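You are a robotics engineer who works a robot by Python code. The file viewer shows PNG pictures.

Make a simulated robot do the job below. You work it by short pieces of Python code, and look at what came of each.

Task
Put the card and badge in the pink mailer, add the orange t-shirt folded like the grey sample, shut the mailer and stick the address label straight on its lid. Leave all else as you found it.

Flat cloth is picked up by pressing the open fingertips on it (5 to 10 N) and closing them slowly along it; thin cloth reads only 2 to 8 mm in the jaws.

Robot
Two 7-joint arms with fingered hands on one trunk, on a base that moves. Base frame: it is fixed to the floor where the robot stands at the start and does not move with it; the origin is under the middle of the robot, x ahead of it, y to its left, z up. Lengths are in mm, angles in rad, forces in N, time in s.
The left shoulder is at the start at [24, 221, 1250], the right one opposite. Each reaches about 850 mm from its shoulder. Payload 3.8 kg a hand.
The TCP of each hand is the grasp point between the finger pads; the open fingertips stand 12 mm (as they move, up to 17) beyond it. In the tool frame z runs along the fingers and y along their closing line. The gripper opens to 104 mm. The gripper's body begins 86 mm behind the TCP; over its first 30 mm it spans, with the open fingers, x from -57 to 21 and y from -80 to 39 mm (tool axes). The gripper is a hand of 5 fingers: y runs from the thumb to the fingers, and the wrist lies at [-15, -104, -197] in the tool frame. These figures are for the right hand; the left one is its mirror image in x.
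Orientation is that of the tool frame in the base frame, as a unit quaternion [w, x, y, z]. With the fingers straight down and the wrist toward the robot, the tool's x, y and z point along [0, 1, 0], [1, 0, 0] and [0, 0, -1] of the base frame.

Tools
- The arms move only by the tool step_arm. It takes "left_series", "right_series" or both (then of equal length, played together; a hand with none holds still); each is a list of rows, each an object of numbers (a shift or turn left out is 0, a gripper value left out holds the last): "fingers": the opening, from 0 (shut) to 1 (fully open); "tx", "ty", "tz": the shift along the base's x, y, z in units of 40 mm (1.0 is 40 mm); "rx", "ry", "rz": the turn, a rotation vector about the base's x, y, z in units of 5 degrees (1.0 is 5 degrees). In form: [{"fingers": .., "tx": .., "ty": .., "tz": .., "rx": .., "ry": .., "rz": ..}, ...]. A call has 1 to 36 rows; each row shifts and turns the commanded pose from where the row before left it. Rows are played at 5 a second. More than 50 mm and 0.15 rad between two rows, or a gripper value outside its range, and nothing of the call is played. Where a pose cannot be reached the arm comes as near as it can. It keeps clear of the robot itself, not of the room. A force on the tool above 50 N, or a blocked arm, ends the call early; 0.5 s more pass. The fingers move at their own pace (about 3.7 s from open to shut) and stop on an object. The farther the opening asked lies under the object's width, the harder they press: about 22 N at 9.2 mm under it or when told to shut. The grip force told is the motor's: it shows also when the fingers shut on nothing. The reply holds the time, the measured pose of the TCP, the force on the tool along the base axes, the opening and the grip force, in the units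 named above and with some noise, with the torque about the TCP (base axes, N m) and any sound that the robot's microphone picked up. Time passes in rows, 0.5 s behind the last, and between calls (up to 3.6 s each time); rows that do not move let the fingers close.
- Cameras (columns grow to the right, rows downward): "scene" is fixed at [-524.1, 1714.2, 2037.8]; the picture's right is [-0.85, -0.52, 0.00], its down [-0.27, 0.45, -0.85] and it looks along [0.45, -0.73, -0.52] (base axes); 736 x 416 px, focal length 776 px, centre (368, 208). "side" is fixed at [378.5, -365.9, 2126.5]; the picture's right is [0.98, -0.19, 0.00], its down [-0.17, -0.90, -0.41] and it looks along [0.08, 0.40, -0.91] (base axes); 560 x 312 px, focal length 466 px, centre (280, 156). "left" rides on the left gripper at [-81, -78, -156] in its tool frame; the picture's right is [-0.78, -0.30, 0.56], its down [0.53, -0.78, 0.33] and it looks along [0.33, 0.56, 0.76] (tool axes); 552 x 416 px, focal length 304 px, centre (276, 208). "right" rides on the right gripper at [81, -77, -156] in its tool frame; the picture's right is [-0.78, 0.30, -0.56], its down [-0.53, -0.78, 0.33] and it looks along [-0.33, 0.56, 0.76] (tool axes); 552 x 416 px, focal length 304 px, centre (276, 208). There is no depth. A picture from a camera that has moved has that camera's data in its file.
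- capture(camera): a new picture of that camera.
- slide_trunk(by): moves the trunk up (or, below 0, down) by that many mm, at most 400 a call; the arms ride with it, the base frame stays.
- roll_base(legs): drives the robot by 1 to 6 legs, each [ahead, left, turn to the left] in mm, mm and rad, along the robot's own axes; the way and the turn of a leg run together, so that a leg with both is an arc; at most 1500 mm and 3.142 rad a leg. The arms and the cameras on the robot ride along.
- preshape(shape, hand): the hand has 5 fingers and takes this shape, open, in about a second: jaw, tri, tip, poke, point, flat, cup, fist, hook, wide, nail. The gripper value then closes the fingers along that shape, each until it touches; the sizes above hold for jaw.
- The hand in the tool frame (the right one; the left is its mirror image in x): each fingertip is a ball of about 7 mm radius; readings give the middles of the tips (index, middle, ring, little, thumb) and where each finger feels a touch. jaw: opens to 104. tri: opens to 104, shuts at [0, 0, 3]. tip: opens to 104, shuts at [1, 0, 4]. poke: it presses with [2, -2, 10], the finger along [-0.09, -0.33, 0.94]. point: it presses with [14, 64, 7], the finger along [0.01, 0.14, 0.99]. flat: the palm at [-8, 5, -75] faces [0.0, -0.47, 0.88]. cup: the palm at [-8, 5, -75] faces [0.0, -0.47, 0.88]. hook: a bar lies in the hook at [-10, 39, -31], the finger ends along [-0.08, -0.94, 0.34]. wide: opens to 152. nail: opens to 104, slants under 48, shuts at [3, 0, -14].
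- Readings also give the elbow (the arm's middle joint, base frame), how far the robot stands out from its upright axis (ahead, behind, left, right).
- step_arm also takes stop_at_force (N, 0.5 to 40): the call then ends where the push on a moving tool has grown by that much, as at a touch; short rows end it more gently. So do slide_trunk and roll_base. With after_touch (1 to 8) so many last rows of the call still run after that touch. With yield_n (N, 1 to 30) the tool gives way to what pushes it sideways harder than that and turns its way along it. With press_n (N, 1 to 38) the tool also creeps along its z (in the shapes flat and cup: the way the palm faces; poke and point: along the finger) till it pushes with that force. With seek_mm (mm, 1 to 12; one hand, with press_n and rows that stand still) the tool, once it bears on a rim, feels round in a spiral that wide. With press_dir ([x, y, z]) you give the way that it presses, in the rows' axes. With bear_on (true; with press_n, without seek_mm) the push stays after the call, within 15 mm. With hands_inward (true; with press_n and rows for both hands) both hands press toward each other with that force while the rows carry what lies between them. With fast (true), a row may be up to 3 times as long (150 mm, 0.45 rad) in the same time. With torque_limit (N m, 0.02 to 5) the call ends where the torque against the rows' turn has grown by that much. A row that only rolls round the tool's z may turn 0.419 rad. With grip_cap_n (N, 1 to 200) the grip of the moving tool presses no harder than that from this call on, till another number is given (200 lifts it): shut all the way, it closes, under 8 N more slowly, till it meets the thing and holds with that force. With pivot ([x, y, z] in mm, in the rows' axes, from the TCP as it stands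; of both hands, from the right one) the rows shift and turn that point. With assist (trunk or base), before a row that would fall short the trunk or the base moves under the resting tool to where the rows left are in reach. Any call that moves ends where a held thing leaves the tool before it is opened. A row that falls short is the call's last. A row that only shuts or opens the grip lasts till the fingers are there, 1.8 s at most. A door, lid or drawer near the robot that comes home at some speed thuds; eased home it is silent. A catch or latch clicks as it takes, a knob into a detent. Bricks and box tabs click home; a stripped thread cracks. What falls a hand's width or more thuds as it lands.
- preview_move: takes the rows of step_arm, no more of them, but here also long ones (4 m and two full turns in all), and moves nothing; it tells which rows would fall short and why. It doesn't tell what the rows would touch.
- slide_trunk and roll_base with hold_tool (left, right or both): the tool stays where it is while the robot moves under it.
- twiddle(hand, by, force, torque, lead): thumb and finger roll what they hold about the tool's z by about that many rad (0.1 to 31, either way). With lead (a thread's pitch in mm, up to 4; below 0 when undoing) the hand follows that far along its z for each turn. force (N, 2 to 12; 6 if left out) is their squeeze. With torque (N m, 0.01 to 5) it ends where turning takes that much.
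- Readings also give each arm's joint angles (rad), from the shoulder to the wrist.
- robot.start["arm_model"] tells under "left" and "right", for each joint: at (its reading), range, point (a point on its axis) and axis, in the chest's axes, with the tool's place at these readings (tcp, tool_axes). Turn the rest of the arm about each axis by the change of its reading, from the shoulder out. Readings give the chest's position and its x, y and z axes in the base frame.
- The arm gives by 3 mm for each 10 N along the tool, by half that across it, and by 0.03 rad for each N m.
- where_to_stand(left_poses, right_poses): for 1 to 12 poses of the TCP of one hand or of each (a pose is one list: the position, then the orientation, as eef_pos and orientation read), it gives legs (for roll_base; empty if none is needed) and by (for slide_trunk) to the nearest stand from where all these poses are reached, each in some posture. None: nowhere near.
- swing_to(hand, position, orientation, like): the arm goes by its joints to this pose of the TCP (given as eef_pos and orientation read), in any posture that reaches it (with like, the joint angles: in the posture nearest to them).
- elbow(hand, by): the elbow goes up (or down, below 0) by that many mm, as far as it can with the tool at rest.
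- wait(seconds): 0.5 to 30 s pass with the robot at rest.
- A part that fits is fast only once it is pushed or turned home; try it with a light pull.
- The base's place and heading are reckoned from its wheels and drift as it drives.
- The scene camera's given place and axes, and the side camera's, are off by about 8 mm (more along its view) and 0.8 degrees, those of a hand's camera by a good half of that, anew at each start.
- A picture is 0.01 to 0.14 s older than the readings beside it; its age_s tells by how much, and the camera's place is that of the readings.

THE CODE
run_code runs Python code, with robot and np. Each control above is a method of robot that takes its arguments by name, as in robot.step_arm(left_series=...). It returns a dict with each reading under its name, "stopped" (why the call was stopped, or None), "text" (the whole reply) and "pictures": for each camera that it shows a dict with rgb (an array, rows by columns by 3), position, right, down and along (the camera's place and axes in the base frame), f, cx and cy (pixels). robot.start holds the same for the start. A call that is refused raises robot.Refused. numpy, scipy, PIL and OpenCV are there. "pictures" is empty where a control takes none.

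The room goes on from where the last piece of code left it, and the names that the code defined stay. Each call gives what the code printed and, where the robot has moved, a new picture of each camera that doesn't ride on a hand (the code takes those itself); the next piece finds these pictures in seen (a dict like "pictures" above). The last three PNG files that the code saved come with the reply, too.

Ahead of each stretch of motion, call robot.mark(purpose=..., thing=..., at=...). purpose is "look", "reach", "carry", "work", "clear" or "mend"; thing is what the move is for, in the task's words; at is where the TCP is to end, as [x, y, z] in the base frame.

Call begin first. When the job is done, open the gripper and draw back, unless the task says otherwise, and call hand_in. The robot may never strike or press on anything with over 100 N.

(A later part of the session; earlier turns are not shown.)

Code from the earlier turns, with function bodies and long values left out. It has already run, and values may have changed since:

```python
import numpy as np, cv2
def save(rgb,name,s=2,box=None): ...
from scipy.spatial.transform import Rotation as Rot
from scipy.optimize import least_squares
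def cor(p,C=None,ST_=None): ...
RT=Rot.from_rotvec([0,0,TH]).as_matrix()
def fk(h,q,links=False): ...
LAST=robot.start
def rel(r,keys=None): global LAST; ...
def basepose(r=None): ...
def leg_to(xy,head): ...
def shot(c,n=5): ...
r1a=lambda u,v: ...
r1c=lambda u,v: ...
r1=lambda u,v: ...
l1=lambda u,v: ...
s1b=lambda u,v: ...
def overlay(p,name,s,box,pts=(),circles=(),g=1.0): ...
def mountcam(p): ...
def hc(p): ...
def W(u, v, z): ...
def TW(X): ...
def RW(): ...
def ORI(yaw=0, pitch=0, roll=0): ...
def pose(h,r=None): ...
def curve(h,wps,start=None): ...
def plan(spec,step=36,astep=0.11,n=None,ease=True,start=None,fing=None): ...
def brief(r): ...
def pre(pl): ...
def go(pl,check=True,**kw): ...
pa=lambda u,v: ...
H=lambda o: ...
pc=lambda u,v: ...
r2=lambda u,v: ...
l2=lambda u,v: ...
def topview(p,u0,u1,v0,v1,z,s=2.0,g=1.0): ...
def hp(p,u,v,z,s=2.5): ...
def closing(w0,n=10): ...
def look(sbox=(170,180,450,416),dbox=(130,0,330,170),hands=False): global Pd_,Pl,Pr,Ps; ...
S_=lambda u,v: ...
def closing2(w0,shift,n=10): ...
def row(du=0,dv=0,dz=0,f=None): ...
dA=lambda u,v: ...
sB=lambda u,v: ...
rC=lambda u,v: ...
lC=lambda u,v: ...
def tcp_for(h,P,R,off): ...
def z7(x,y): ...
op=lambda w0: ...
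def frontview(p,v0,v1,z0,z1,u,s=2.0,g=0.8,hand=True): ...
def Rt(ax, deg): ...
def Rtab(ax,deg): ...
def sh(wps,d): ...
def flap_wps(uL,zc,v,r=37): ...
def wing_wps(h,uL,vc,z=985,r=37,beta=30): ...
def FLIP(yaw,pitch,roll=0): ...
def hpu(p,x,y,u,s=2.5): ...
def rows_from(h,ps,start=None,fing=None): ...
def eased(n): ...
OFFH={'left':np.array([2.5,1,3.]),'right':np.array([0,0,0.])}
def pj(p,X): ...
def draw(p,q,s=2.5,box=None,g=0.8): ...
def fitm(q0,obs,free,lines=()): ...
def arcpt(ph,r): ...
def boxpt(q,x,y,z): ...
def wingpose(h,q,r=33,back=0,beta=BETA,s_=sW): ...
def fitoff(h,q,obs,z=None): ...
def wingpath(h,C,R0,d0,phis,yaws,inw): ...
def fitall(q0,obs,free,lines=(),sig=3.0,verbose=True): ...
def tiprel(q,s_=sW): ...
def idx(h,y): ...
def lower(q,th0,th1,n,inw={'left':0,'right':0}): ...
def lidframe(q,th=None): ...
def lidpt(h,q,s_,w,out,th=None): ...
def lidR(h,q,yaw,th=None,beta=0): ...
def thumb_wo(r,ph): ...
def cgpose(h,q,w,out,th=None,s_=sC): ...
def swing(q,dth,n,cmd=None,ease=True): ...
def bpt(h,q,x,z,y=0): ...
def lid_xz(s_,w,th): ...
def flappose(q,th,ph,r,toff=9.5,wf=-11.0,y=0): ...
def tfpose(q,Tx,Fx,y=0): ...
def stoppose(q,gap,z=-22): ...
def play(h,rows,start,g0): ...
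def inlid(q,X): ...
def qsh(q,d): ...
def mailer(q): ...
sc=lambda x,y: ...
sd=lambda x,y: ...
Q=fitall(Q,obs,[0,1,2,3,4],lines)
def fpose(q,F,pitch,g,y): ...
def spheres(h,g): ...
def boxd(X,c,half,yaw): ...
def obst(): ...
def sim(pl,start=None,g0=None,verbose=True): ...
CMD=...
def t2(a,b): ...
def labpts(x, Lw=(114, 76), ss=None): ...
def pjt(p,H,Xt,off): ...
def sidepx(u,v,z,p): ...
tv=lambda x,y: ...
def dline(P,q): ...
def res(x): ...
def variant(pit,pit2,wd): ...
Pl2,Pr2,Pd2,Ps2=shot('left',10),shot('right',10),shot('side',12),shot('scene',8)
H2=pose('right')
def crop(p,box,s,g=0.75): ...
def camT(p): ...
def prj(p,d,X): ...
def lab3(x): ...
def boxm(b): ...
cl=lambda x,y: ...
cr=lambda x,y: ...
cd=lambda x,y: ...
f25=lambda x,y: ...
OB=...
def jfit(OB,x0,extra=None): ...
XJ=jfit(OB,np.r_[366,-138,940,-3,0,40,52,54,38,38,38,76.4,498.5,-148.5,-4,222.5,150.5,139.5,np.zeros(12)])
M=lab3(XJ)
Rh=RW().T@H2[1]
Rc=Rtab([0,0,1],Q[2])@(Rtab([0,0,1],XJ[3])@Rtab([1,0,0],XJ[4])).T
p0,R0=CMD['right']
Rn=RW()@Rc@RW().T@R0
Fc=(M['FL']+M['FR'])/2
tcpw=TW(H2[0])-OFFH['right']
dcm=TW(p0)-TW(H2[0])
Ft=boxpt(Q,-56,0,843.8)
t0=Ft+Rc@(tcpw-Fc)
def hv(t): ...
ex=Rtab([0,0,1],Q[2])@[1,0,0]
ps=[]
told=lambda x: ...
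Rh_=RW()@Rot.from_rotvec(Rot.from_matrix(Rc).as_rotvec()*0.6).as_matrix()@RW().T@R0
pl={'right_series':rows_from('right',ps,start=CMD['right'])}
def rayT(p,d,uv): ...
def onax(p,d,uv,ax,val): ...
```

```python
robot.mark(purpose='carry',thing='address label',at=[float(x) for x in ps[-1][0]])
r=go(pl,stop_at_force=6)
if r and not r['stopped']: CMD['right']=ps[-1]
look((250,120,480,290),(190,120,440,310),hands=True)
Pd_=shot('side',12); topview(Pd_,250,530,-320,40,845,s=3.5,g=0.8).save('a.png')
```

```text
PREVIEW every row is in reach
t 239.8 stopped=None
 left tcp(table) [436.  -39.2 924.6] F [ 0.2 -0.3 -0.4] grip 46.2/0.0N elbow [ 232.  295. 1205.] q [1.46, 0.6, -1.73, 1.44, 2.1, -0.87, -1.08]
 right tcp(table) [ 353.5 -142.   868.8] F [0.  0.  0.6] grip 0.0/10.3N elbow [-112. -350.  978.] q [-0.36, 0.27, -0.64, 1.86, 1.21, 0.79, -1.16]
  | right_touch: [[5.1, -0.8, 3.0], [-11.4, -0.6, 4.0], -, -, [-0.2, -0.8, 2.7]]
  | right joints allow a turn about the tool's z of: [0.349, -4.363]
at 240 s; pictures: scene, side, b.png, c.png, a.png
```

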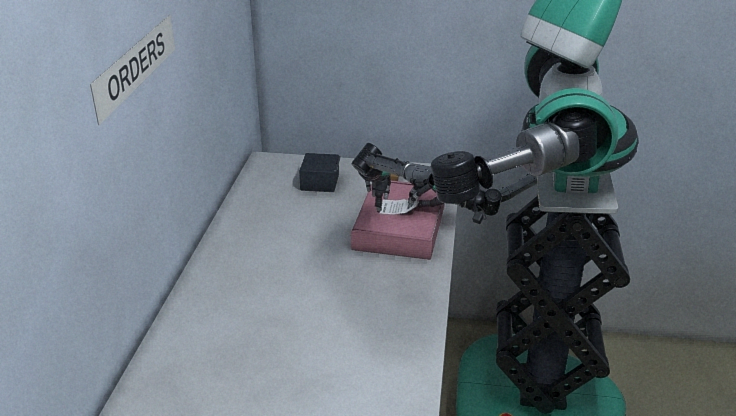

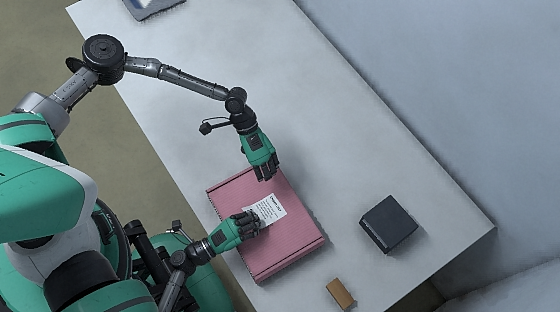

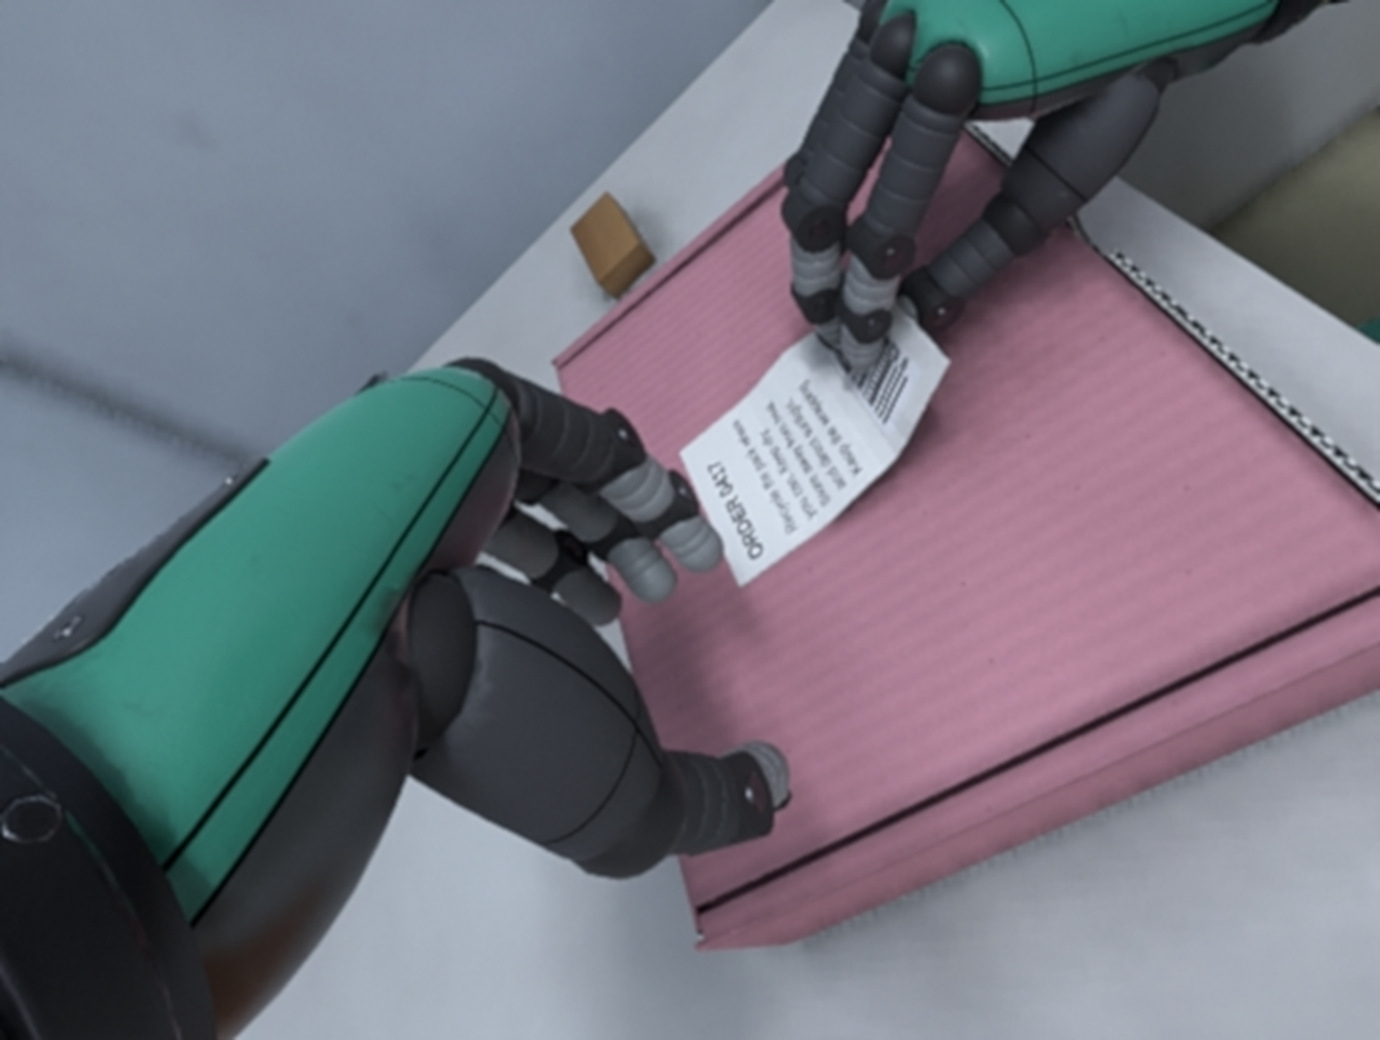

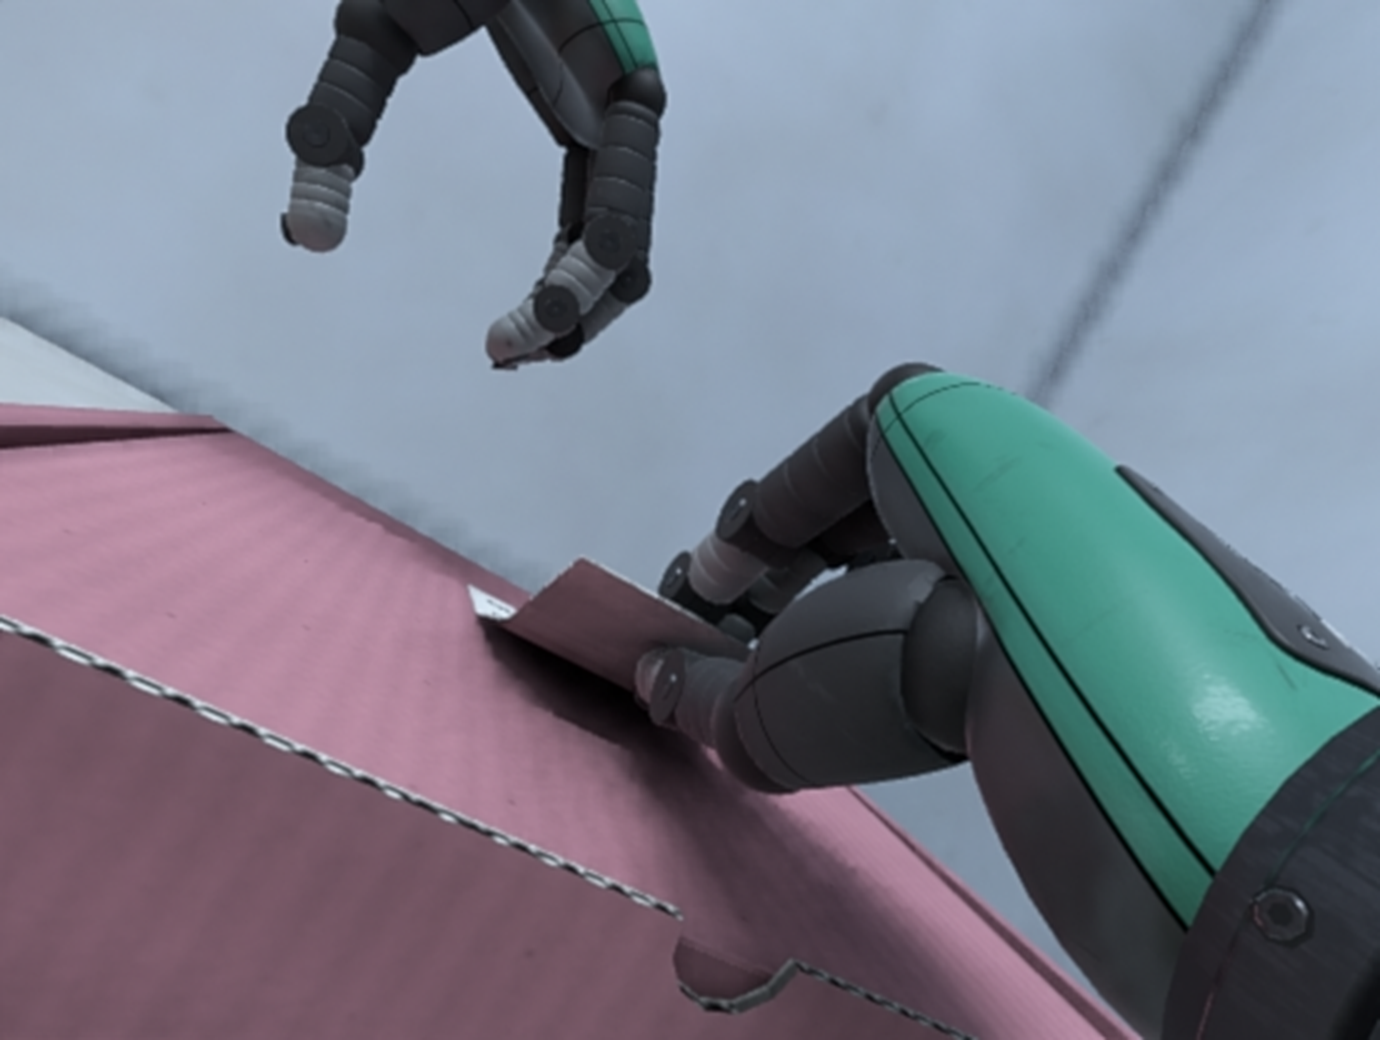

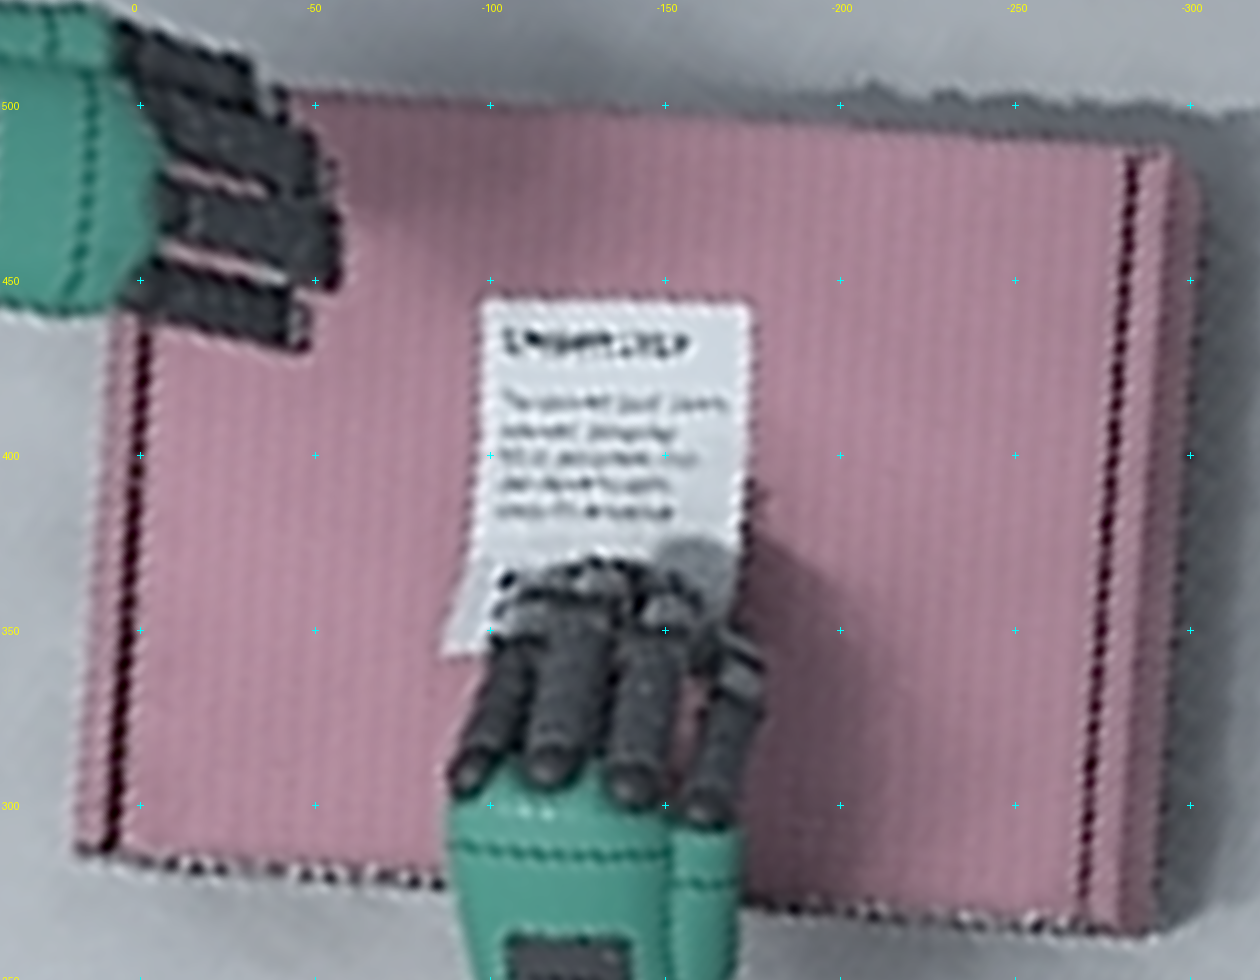

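```python
Pl3,Pr3,Pd3=shot('left',10),shot('right',10),Pd_; H3=pose('right')
crop(Pl3,(260,110,400,245),8).save('a.png'); crop(Pr3,(170,210,320,310),8).save('b.png'); crop(Pd3,(200,155,340,295),8).save('c.png')
print('hand turn since hover (table axes, deg)',np.degrees(Rot.from_matrix(RW().T@H3[1]@H2[1].T@RW()).as_rotvec()))
```

```text
hand turn since hover (table axes, deg) [ 2.6 -0.1 -1.8]
at 240 s; pictures: a.png, b.png, c.png
```

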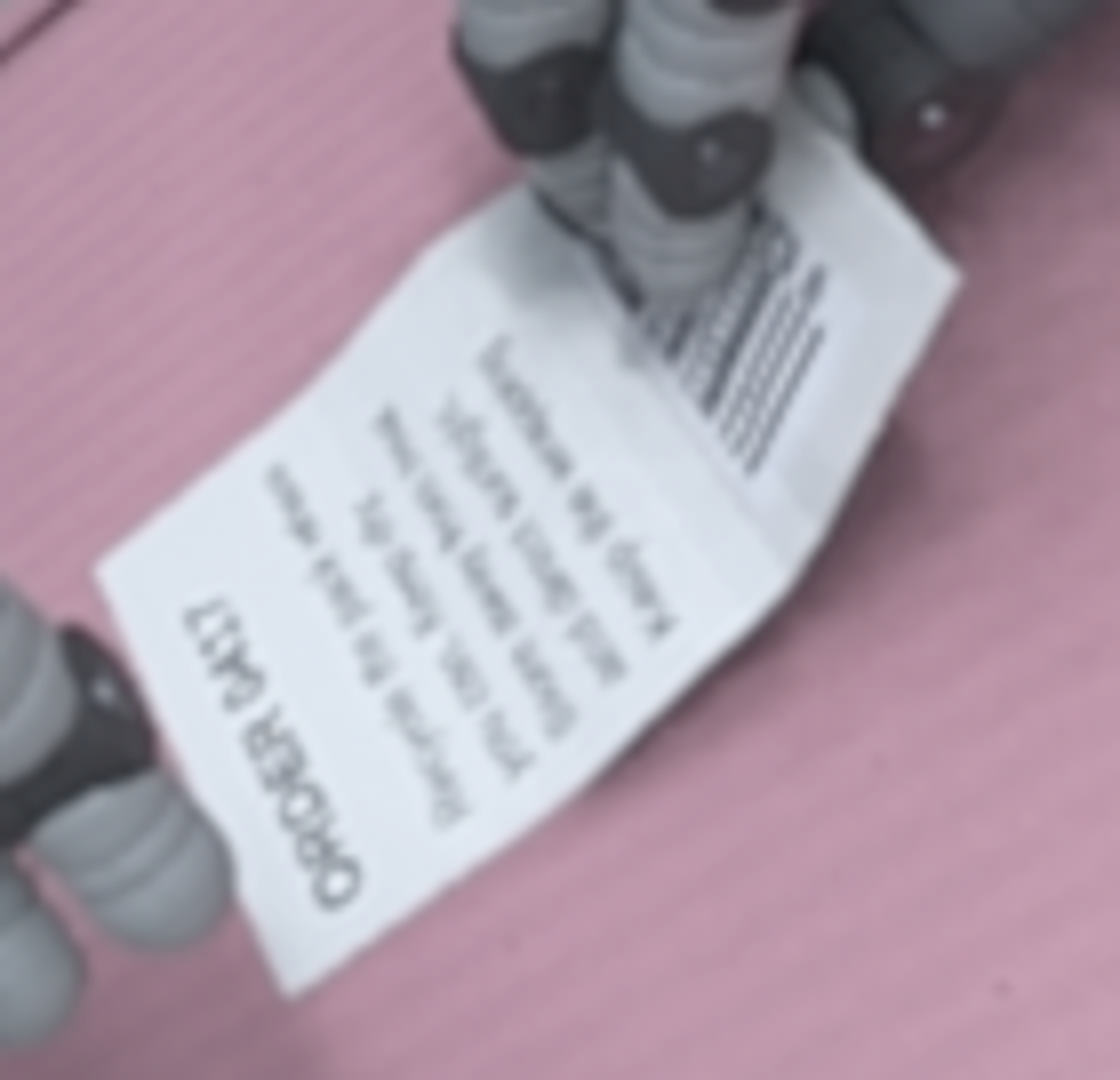

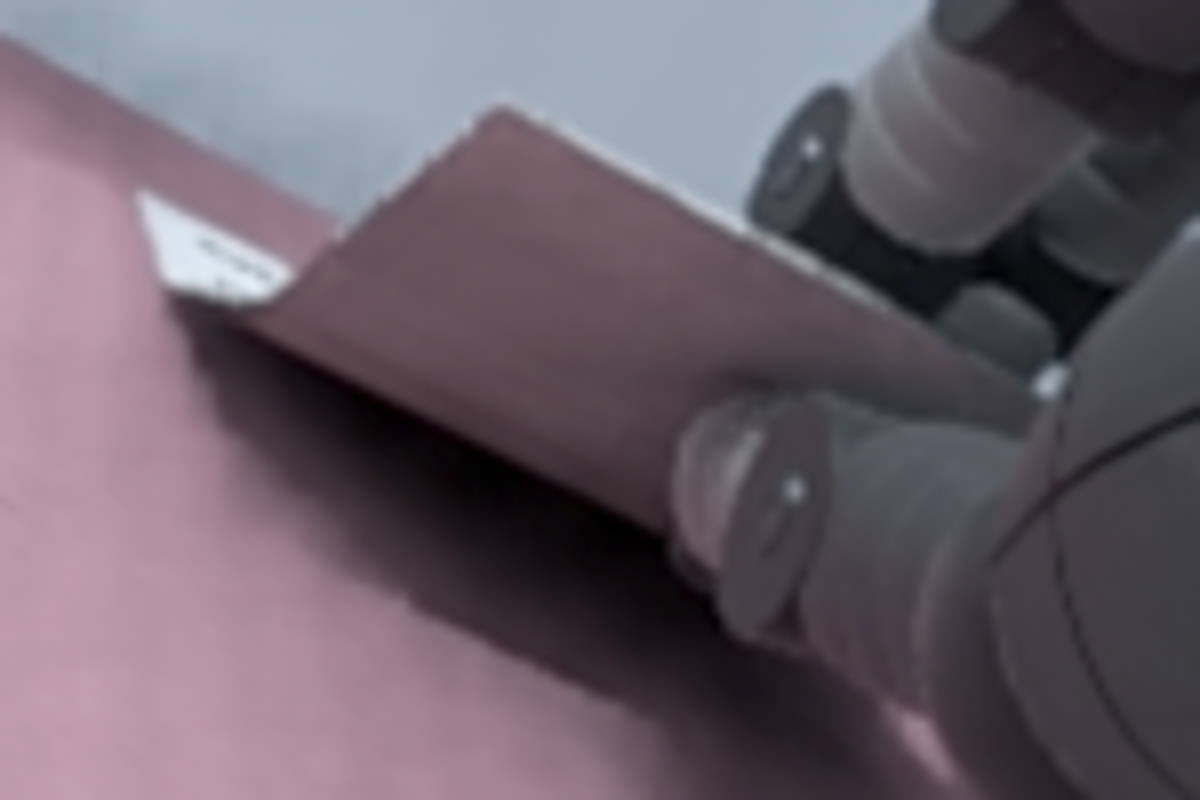

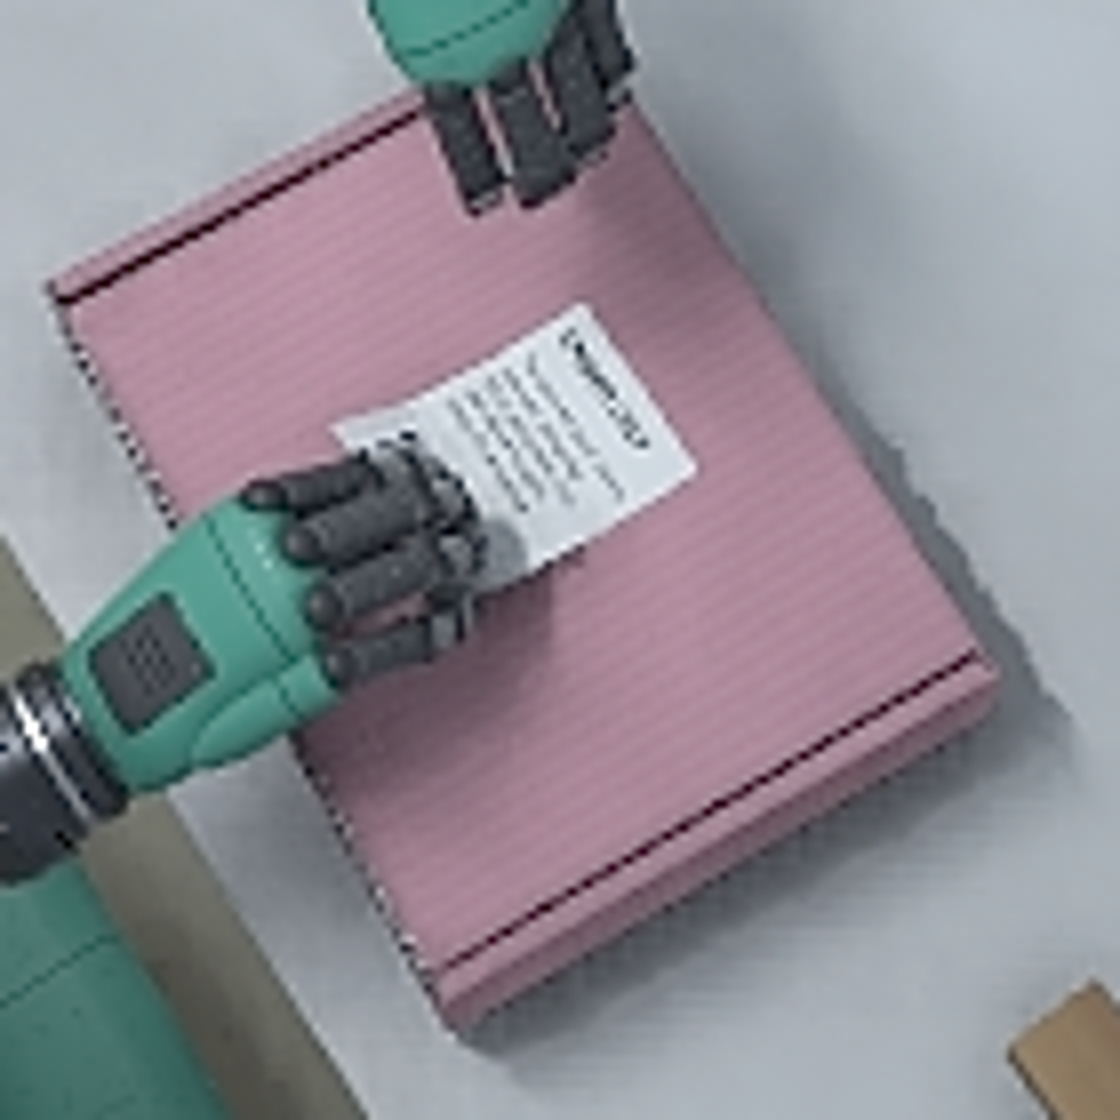

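```python
cl3=lambda x,y:(260+x/8,110+y/8); cr3=lambda x,y:(170+x/8,210+y/8)
bx=lambda k:[o for o in OB[k][1] if o[0][0].islower()]
OB3={'left':(Pl3,[('NL',cl3(963,277)),('K1L',cl3(795,585)),('FL',cl3(290,998)),('FR',cl3(93,568)),('K1R',cl3(425,250)),('R',cl3(250,432)),('R',cl3(520,187)),('N',cl3(830,135)),('L',cl3(520,833))]+bx('left')),
     'right':(Pr3,[('NL',cr3(503,98)),('FL',cr3(137,188)),('K2L',cr3(165,287)),('K1L',cr3(255,308)),('N',cr3(900,312)),('F',cr3(292,270)),('bL',f25(212,414)),('back',cr3(0,33)),('back',cr3(335,222)),('front',f25(0,622)),('front',f25(680,913)),('front',f25(960,1033))]),
     'side':(Pd3,[('NL',cd(331,424)),('FL',cd(584,303)),('FR',cd(698,468)),('R',cd(530,568))]+bx('side'))}
x0=XJ.copy(); x0[:8]=[340,-132,880,-2,0,39,18,0]
XJ3=jfit(OB3,x0); M=lab3(XJ3)
for k in('NL','NR','K2L','K2R','FL','FR'): print(k,M[k].round(1),((M[k]-boxpt(XJ3[12:15],0,0,844.5))@Rtab([0,0,1],XJ3[14])).round(1))
# direct: on the lid's plane in the left picture
for z in(843,845):
    A,B,C,D_=[onax(Pl3,XJ3[18:24],cl3(*xy),2,z) for xy in((290,998),(93,568),(520,833),(250,432))]
    print(z,'far edge yaw',np.degrees(np.arctan2(-(A-B)[0],(A-B)[1])).round(1),'len',np.linalg.norm(A-B).round(1),'sides',[np.degrees(np.arctan2(e[1],e[0])).round(1) for e in(A-C,B-D_)])
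a,b=[onax(Pl3,XJ3[18:24],f25(*xy),2,844) for xy in((700,912),(1378,593))]; print('slot',np.degrees(np.arctan2((a-b)[1],(a-b)[0])))
a,b=[onax(Pl3,XJ3[18:24],f25(*xy),2,844.5) for xy in((697,946),(555,362))]; print('back',np.degrees(np.arctan2(-(a-b)[0],(a-b)[1])))
```

```text
label [ 340.  -134.   879.1   -0.4   -1.    40.2   13.3    0.2   39.8   35.1   39.5   75.7] sd [0.6 0.6 0.8 0.3 0.4 0.7 0.7 0.7]
box [ 498.3 -145.    -4.1  223.5  148.8  139.8] cams [-0.  -6.8  6.6 -0.8  0.2 -0.5 -0.6 -5.8  0.5 -0.1 -0.1  0.6]
res [ -0.5   0.2  -1.1   1.    0.7   0.   -0.6   0.2  22.4 -20.9   2.   -7.3  -0.8   0.3  -0.7  -0.6   0.5  -0.4   0.4  -0.   -0.2   2.    0.3  -0.4   0.2  -0.5
  -0.1   0.4   0.4  -0.4  -0.3   0.6  -0.6   0.8  -1.2   1.2   0.3   1.    0.3  -0.1  -0.2   0.3   0.1  -0.6  -0.3   0.5  -0.4  -0.5  -0.8  -1.4   0.4  -0.6
  -1.1  -0.1  -0.2   1.    0.9   0.8   0.2   0.4  -0.8   0.3  -0.5  -0.9   0.7  -1.1   0.2  -0.   -1.4   1.3  -1.1   0.4  -0.7  -0.1  -1.2   0.1  -0.1  -0.2
   0.8]
NL [340.3 -96.1 878.5] [-161.1   37.6   34. ]
NR [ 339.7 -171.9  879.8] [-156.4  -38.    35.3]
K2L [404.8 -97.2 844.7] [-96.7  41.1   0.2]
K2R [ 404.2 -172.9  846. ] [-91.9 -34.5   1.5]
FL [444.4 -97.5 844.5] [-57.2  43.6   0. ]
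FR [ 443.8 -173.2  845.8] [-52.4 -32.    1.3]
843 far edge yaw -0.5 len 77.3 sides [np.float64(-0.4), np.float64(2.4)]
845 far edge yaw -0.5 len 76.6 sides [np.float64(-0.4), np.float64(2.4)]
slot -4.065482295403436
back -4.3002353639792
at 240 s; pictures: none, as the robot has not moved
```

```python
p0,R0=CMD['right']; piv=(M['FL']+M['FR']+M['K2L']+M['K2R'])/4+OFFH['right']
ps=[(W(*(piv+Rtab([0,0,1],-3.6*f)@(TW(p0)-piv))),Rt([0,0,1],-3.6*f)@R0) for f in(0.3,0.7,1.0)]
print(TW(ps[-1][0]))
pl={'right_series':rows_from('right',ps,start=CMD['right'])}
robot.mark(purpose='carry',thing='address label',at=[float(x) for x in ps[-1][0]])
r=go(pl,stop_at_force=5)
if r and not r['stopped']: CMD['right']=ps[-1]
Pl4,Pr4,Pd4=shot('left',10),shot('right',6),shot('side',12)
crop(Pl4,(260,110,400,245),8).save('b.png'); save(Pl4['rgb'],'c.png',2.5); topview(Pd4,250,530,-320,40,845,s=3.5,g=0.8).save('a.png')
```

```text
Traceback (most recent call last):
  File "code143", line 2, in <module>
    ps=[(W(*(piv+Rtab([0,0,1],-3.6*f)@(TW(p0)-piv))),Rt([0,0,1],-3.6*f)@R0) for f in(0.3,0.7,1.0)]
         ~^^^^^^^^^^^^^^^^^^^^^^^^^^^^^^^^^^^^^^^^^^
  File "code13", line 8, in W
    return R.T@(B(u,v,z)-c-np.r_[a[:2],0])+c
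                ~^^^^^^^
TypeError: 'numpy.ndarray' object is not callable
at 240 s; pictures: none, as the robot has not moved
```

```python
def B(u,v,z): return RT@np.array([u,v,z],float)
print(W(*TW(CMD['right'][0]))-CMD['right'][0], TW(W(354.4,-142.6,869.2)), TW(CMD['right'][0]))
```

```text
[0. 0. 0.] [ 354.4 -142.6  869.2] [ 354.4 -142.6  869.2]
at 240 s; pictures: none, as the robot has not moved
```

```python
p0,R0=CMD['right']; piv=(M['FL']+M['FR']+M['K2L']+M['K2R'])/4+OFFH['right']
ps=[(W(*(piv+Rtab([0,0,1],-3.6*f)@(TW(p0)-piv))),Rt([0,0,1],-3.6*f)@R0) for f in(0.3,0.7,1.0)]
print(TW(ps[-1][0]))
pl={'right_series':rows_from('right',ps,start=CMD['right'])}
robot.mark(purpose='carry',thing='address label',at=[float(x) for x in ps[-1][0]])
r=go(pl,stop_at_force=5)
if r and not r['stopped']: CMD['right']=ps[-1]
Pl4,Pr4,Pd4=shot('left',10),shot('right',6),shot('side',12)
crop(Pl4,(260,110,400,245),8).save('b.png'); save(Pl4['rgb'],'c.png',2.5); topview(Pd4,250,530,-320,40,845,s=3.5,g=0.8).save('a.png')
```

```text
[ 354.6 -138.1  869.2]
PREVIEW every row is in reach
t 240.9 stopped=None
 left tcp(table) [436.1 -39.2 924.6] F [-0.1 -0.5 -0.1] grip 46.2/0.1N elbow [ 232.  295. 1205.] q [1.46, 0.6, -1.73, 1.44, 2.1, -0.87, -1.08]
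 right tcp(table) [ 353.7 -137.3  868.8] F [ 0.3 -0.8 -0.2] grip 0.0/9.9N elbow [-113. -330.  975.] q [-0.36, 0.2, -0.65, 1.83, 1.2, 0.84, -1.2]
  | right_touch: [[6.2, -0.8, 3.5], [-12.0, 1.3, 3.6], -, -, [-0.2, -1.4, 2.7]]
  | right joints allow a turn about the tool's z of: [0.175, -0.873]
at 241 s; pictures: scene, side, b.png, c.png, a.png
```

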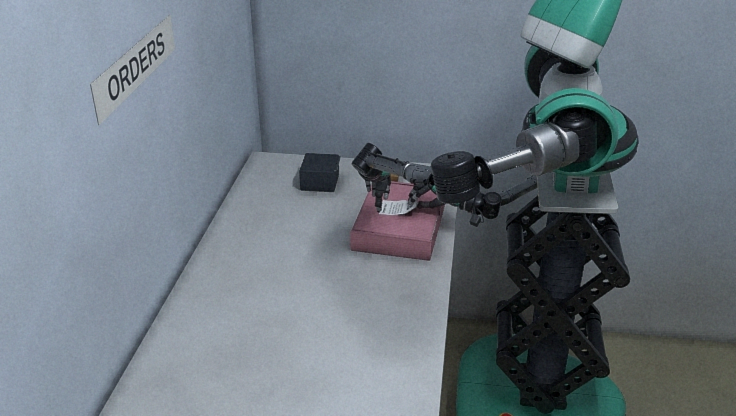

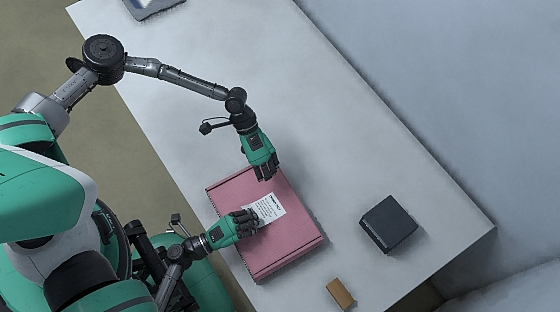

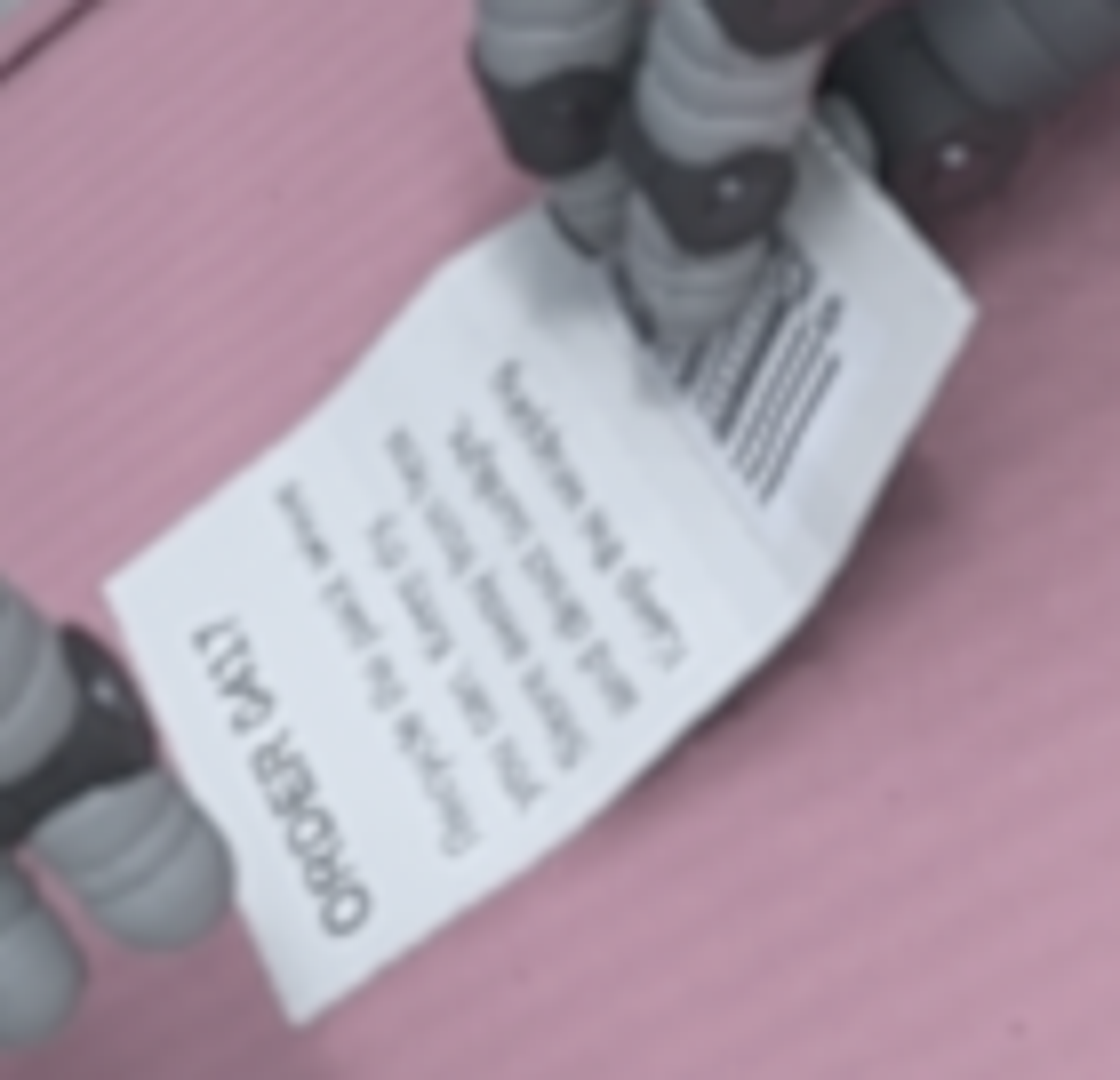

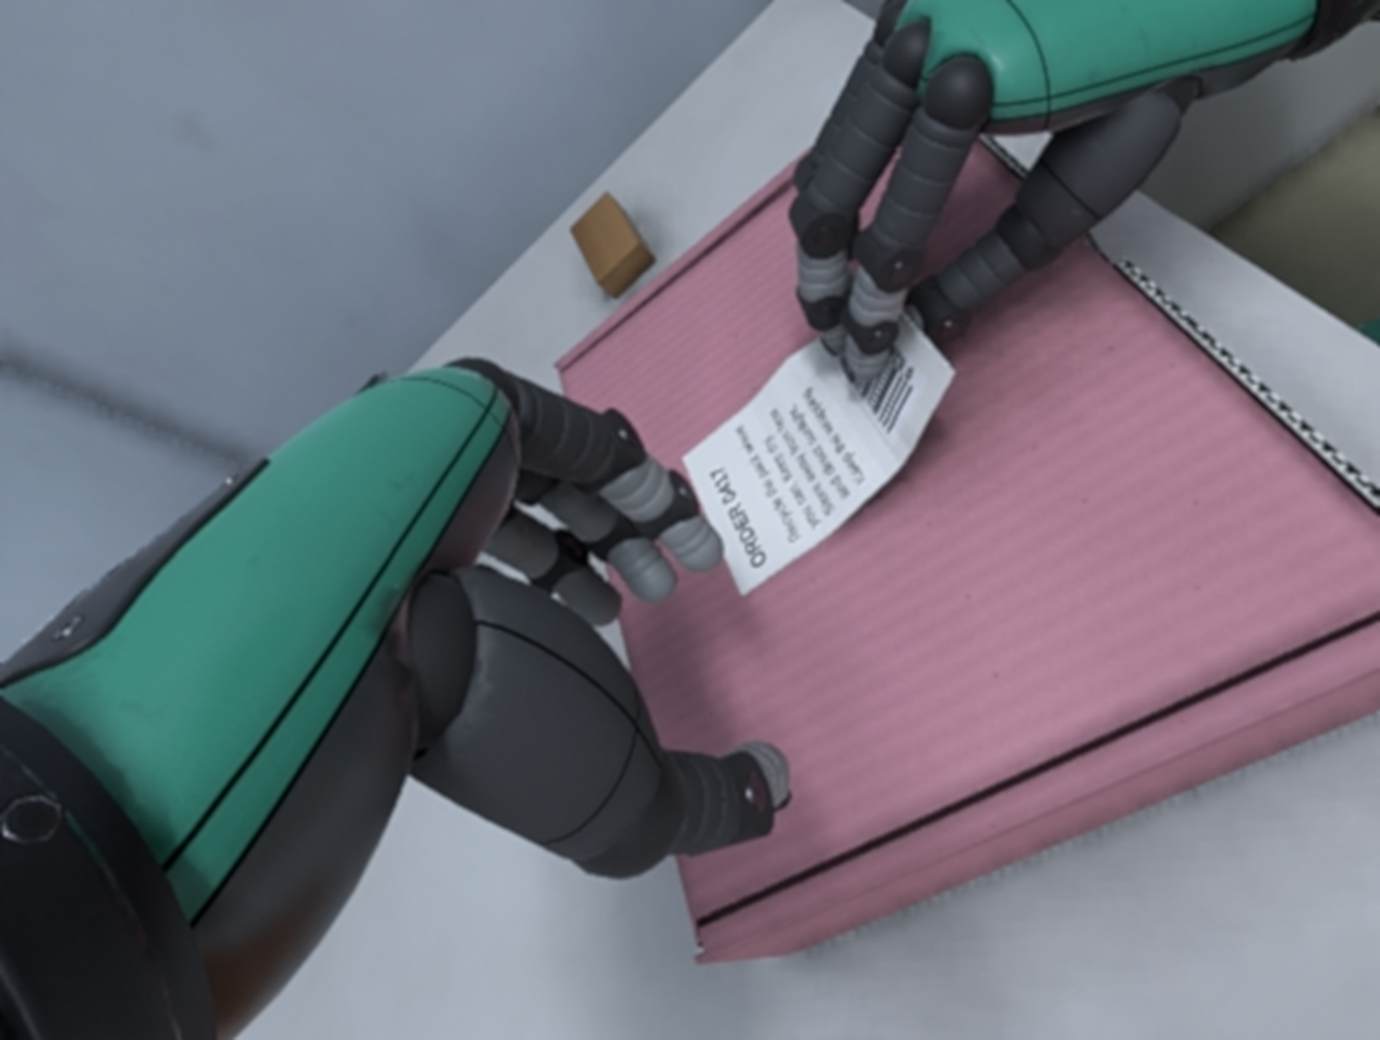

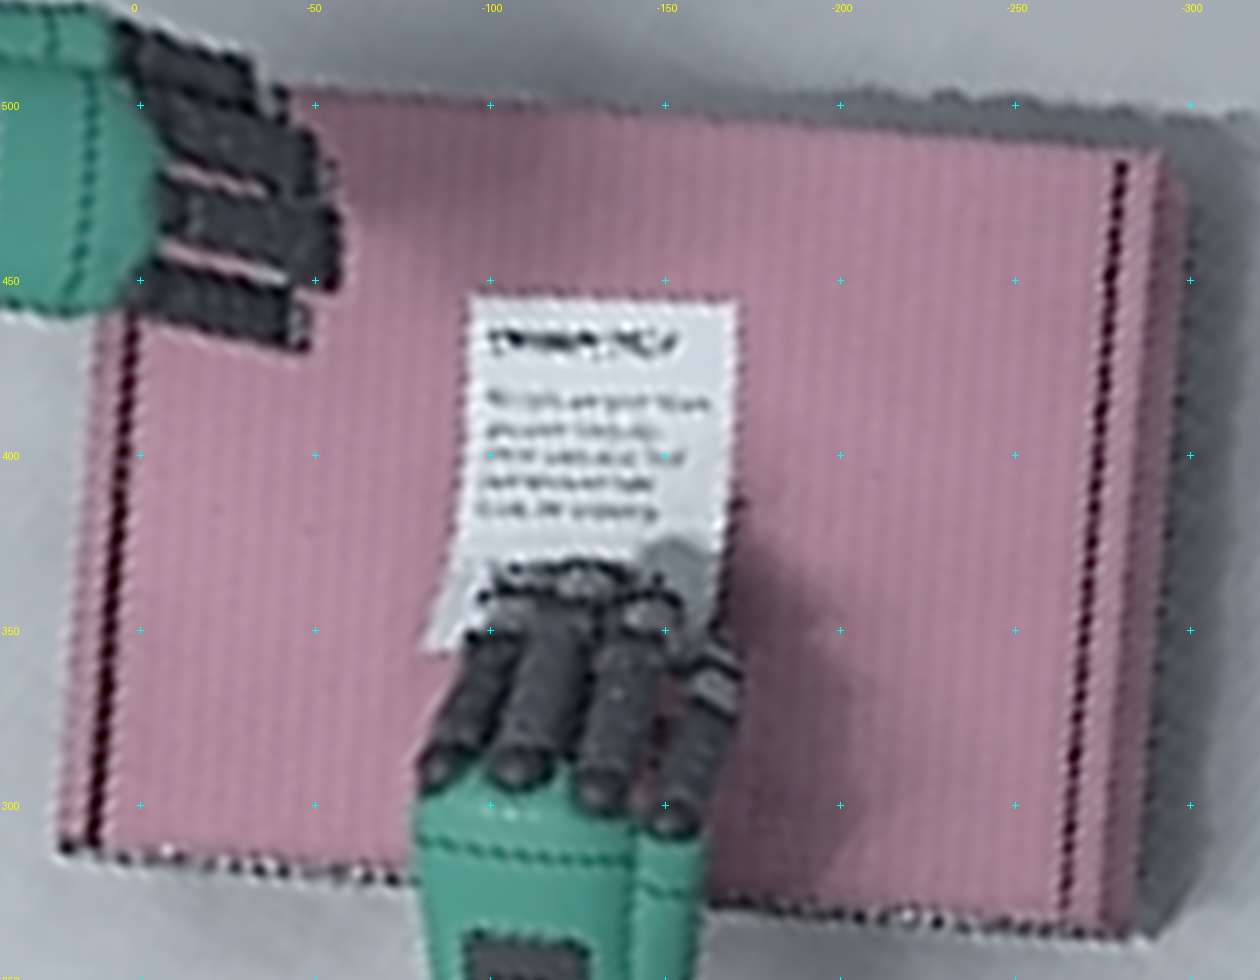

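```python
dl=XJ3[18:24]
P_=[onax(Pl4,dl,cl3(*xy),2,845) for xy in((297,1027),(103,587),(530,863))]
ly=np.degrees(np.arctan2(-(P_[0]-P_[1])[0],(P_[0]-P_[1])[1])); ls=np.degrees(np.arctan2((P_[0]-P_[2])[1],(P_[0]-P_[2])[0]))
a_,b_=[onax(Pl4,dl,f25(*xy),2,844) for xy in((700,922),(1378,617))]; by=np.degrees(np.arctan2((a_-b_)[1],(a_-b_)[0]))
a_,b_=[onax(Pl4,dl,f25(*xy),2,844.5) for xy in((696,961),(557,366))]; by2=np.degrees(np.arctan2(-(a_-b_)[0],(a_-b_)[1]))
print('label',ly,ls,'box',by,by2,'hinge centre',(a_+b_)/2,'label far centre',(P_[0]+P_[1])/2)
Q[:3]=[498.3,-141.5,-4.5]; LF=(P_[0]+P_[1])/2; LY=(ly+ls)/2; el=Rtab([0,0,1],LY)@[1,0,0]
OFFH['left']=np.array([1.5,-4,5.5]); print(LAST['left_fingertips'])
RL=ORI(LY-90,2)
def lp(s,h): return W(*(np.r_[(LF-el*s)[:2],845.5+12+h]+OFFH['left']))
sp={'left':[(W(431,-100,902),ORI(-92,2.5)),(lp(20,16),RL),(lp(20,7),RL)]}
pl=plan(sp,step=26,start=CMD,fing={'left':[(0,40/104)]}); sim(pl,start=CMD); pre(pl)
```

```text
label -1.1483273179712123 -0.7418753397665818 box -4.634333629726524 -4.758854785617511 hinge centre [ 499.1 -140.1  844.5] label far centre [ 444.5 -131.7  845. ]
[[-6.2, 30.0, 4.6], [9.8, 29.6, 3.9], [27.6, 30.9, 1.7], [42.3, 32.9, -12.0], [-0.1, -30.3, 2.7]]
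 0 | l [435.0, -52.0, 922.0] g 41 mailer 59(#12) | r [355.0, -138.0, 869.0] g  0 mailer -4(#13) | hh 68
 1 | l [434.0, -74.0, 914.0] g 40 mailer 51(#12) | r [355.0, -138.0, 869.0] g  0 mailer -4(#13) | hh 58
 2 | l [431.0, -96.0, 904.0] g 40 mailer 42(#12) | r [355.0, -138.0, 869.0] g  0 mailer -4(#13) | hh 50
 3 | l [429.0, -118.0, 894.0] g 40 mailer 32(#12) | r [355.0, -138.0, 869.0] g  0 mailer -4(#13) | hh 47
 4 | l [426.0, -135.0, 880.0] g 40 mailer 17(#12) | r [355.0, -138.0, 869.0] g  0 mailer -4(#13) | hh 45
 5 | l [426.0, -135.0, 870.0] g 40 mailer 8(#12) | r [355.0, -138.0, 869.0] g  0 mailer -4(#13) | hh 46
PREVIEW every row is in reach
at 241 s; pictures: scene, side
```

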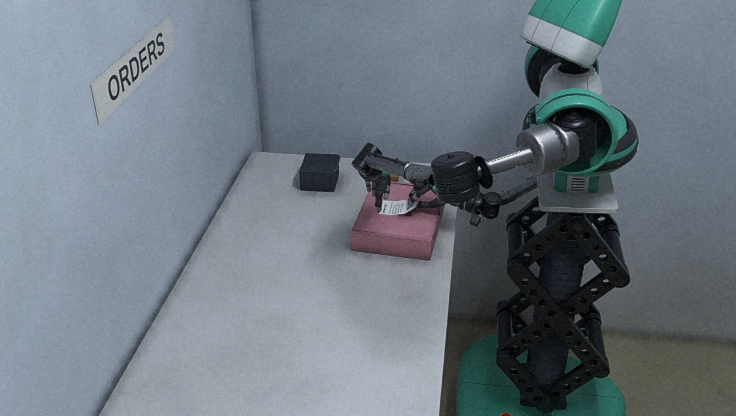

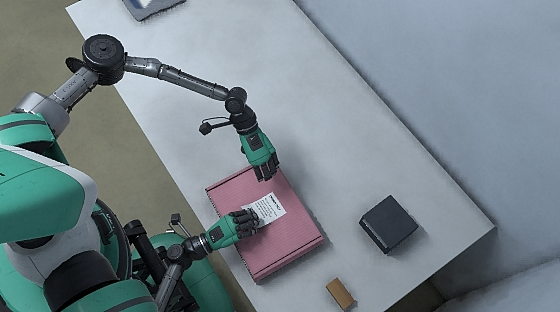

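```python
robot.mark(purpose='reach',thing='address label',at=[float(x) for x in sp['left'][-1][0]])
r=go(pl,check=False)
CMD['left']=sp['left'][-1]
robot.mark(purpose='work',thing='address label',at=[float(x) for x in lp(20,-4)])
r=go({'left_series':[row(0,0,-4),row(0,0,-3),row(0,0,-2.5),row(0,0,-2),row(0,0,-2)]},check=False,stop_at_force=7)
look((250,120,480,290),(190,120,440,310),hands=True)
```

```text
t 242.5 stopped=None
 left tcp(table) [ 426.2 -134.2  868.8] F [-0.1 -0.1  0.3] grip 40.2/0.0N elbow [ 255.  222. 1178.] q [1.39, 0.33, -1.8, 1.3, 1.98, -0.7, -0.9]
 right tcp(table) [ 354.1 -137.3  868.5] F [ 0.5 -0.6  0.1] grip 0.0/9.5N elbow [-113. -330.  975.] q [-0.36, 0.2, -0.65, 1.83, 1.2, 0.84, -1.2]
  | right_touch: [[5.0, -1.0, 3.1], [-12.3, 0.5, 3.8], -, -, [0.3, -1.3, 3.9]]
  | left joints allow a turn about the tool's z of: [0.873, -0.349]
t 243.9 stopped=None
 left tcp(table) [ 426.4 -134.7  859.4] F [-0.3  0.3  5.6] grip 40.6/0.0N elbow [ 254.  219. 1172.] q [1.36, 0.32, -1.79, 1.27, 1.98, -0.7, -0.92]
 right tcp(table) [ 353.5 -137.2  868.6] F [ 0.4 -0.2 -0.2] grip 0.0/9.5N elbow [-113. -330.  975.] q [-0.35, 0.2, -0.65, 1.83, 1.2, 0.84, -1.2]
  | left_touch: [-, -, -, -, [-3.8, -31.1, 12.5]]
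  | right_touch: [[6.6, -1.1, 2.7], [-12.0, -0.2, 3.1], -, -, [0.1, -1.7, 3.3]]
  | left joints allow a turn about the tool's z of: [0.873, -0.175]
at 244 s; pictures: scene, side, b.png, c.png
```

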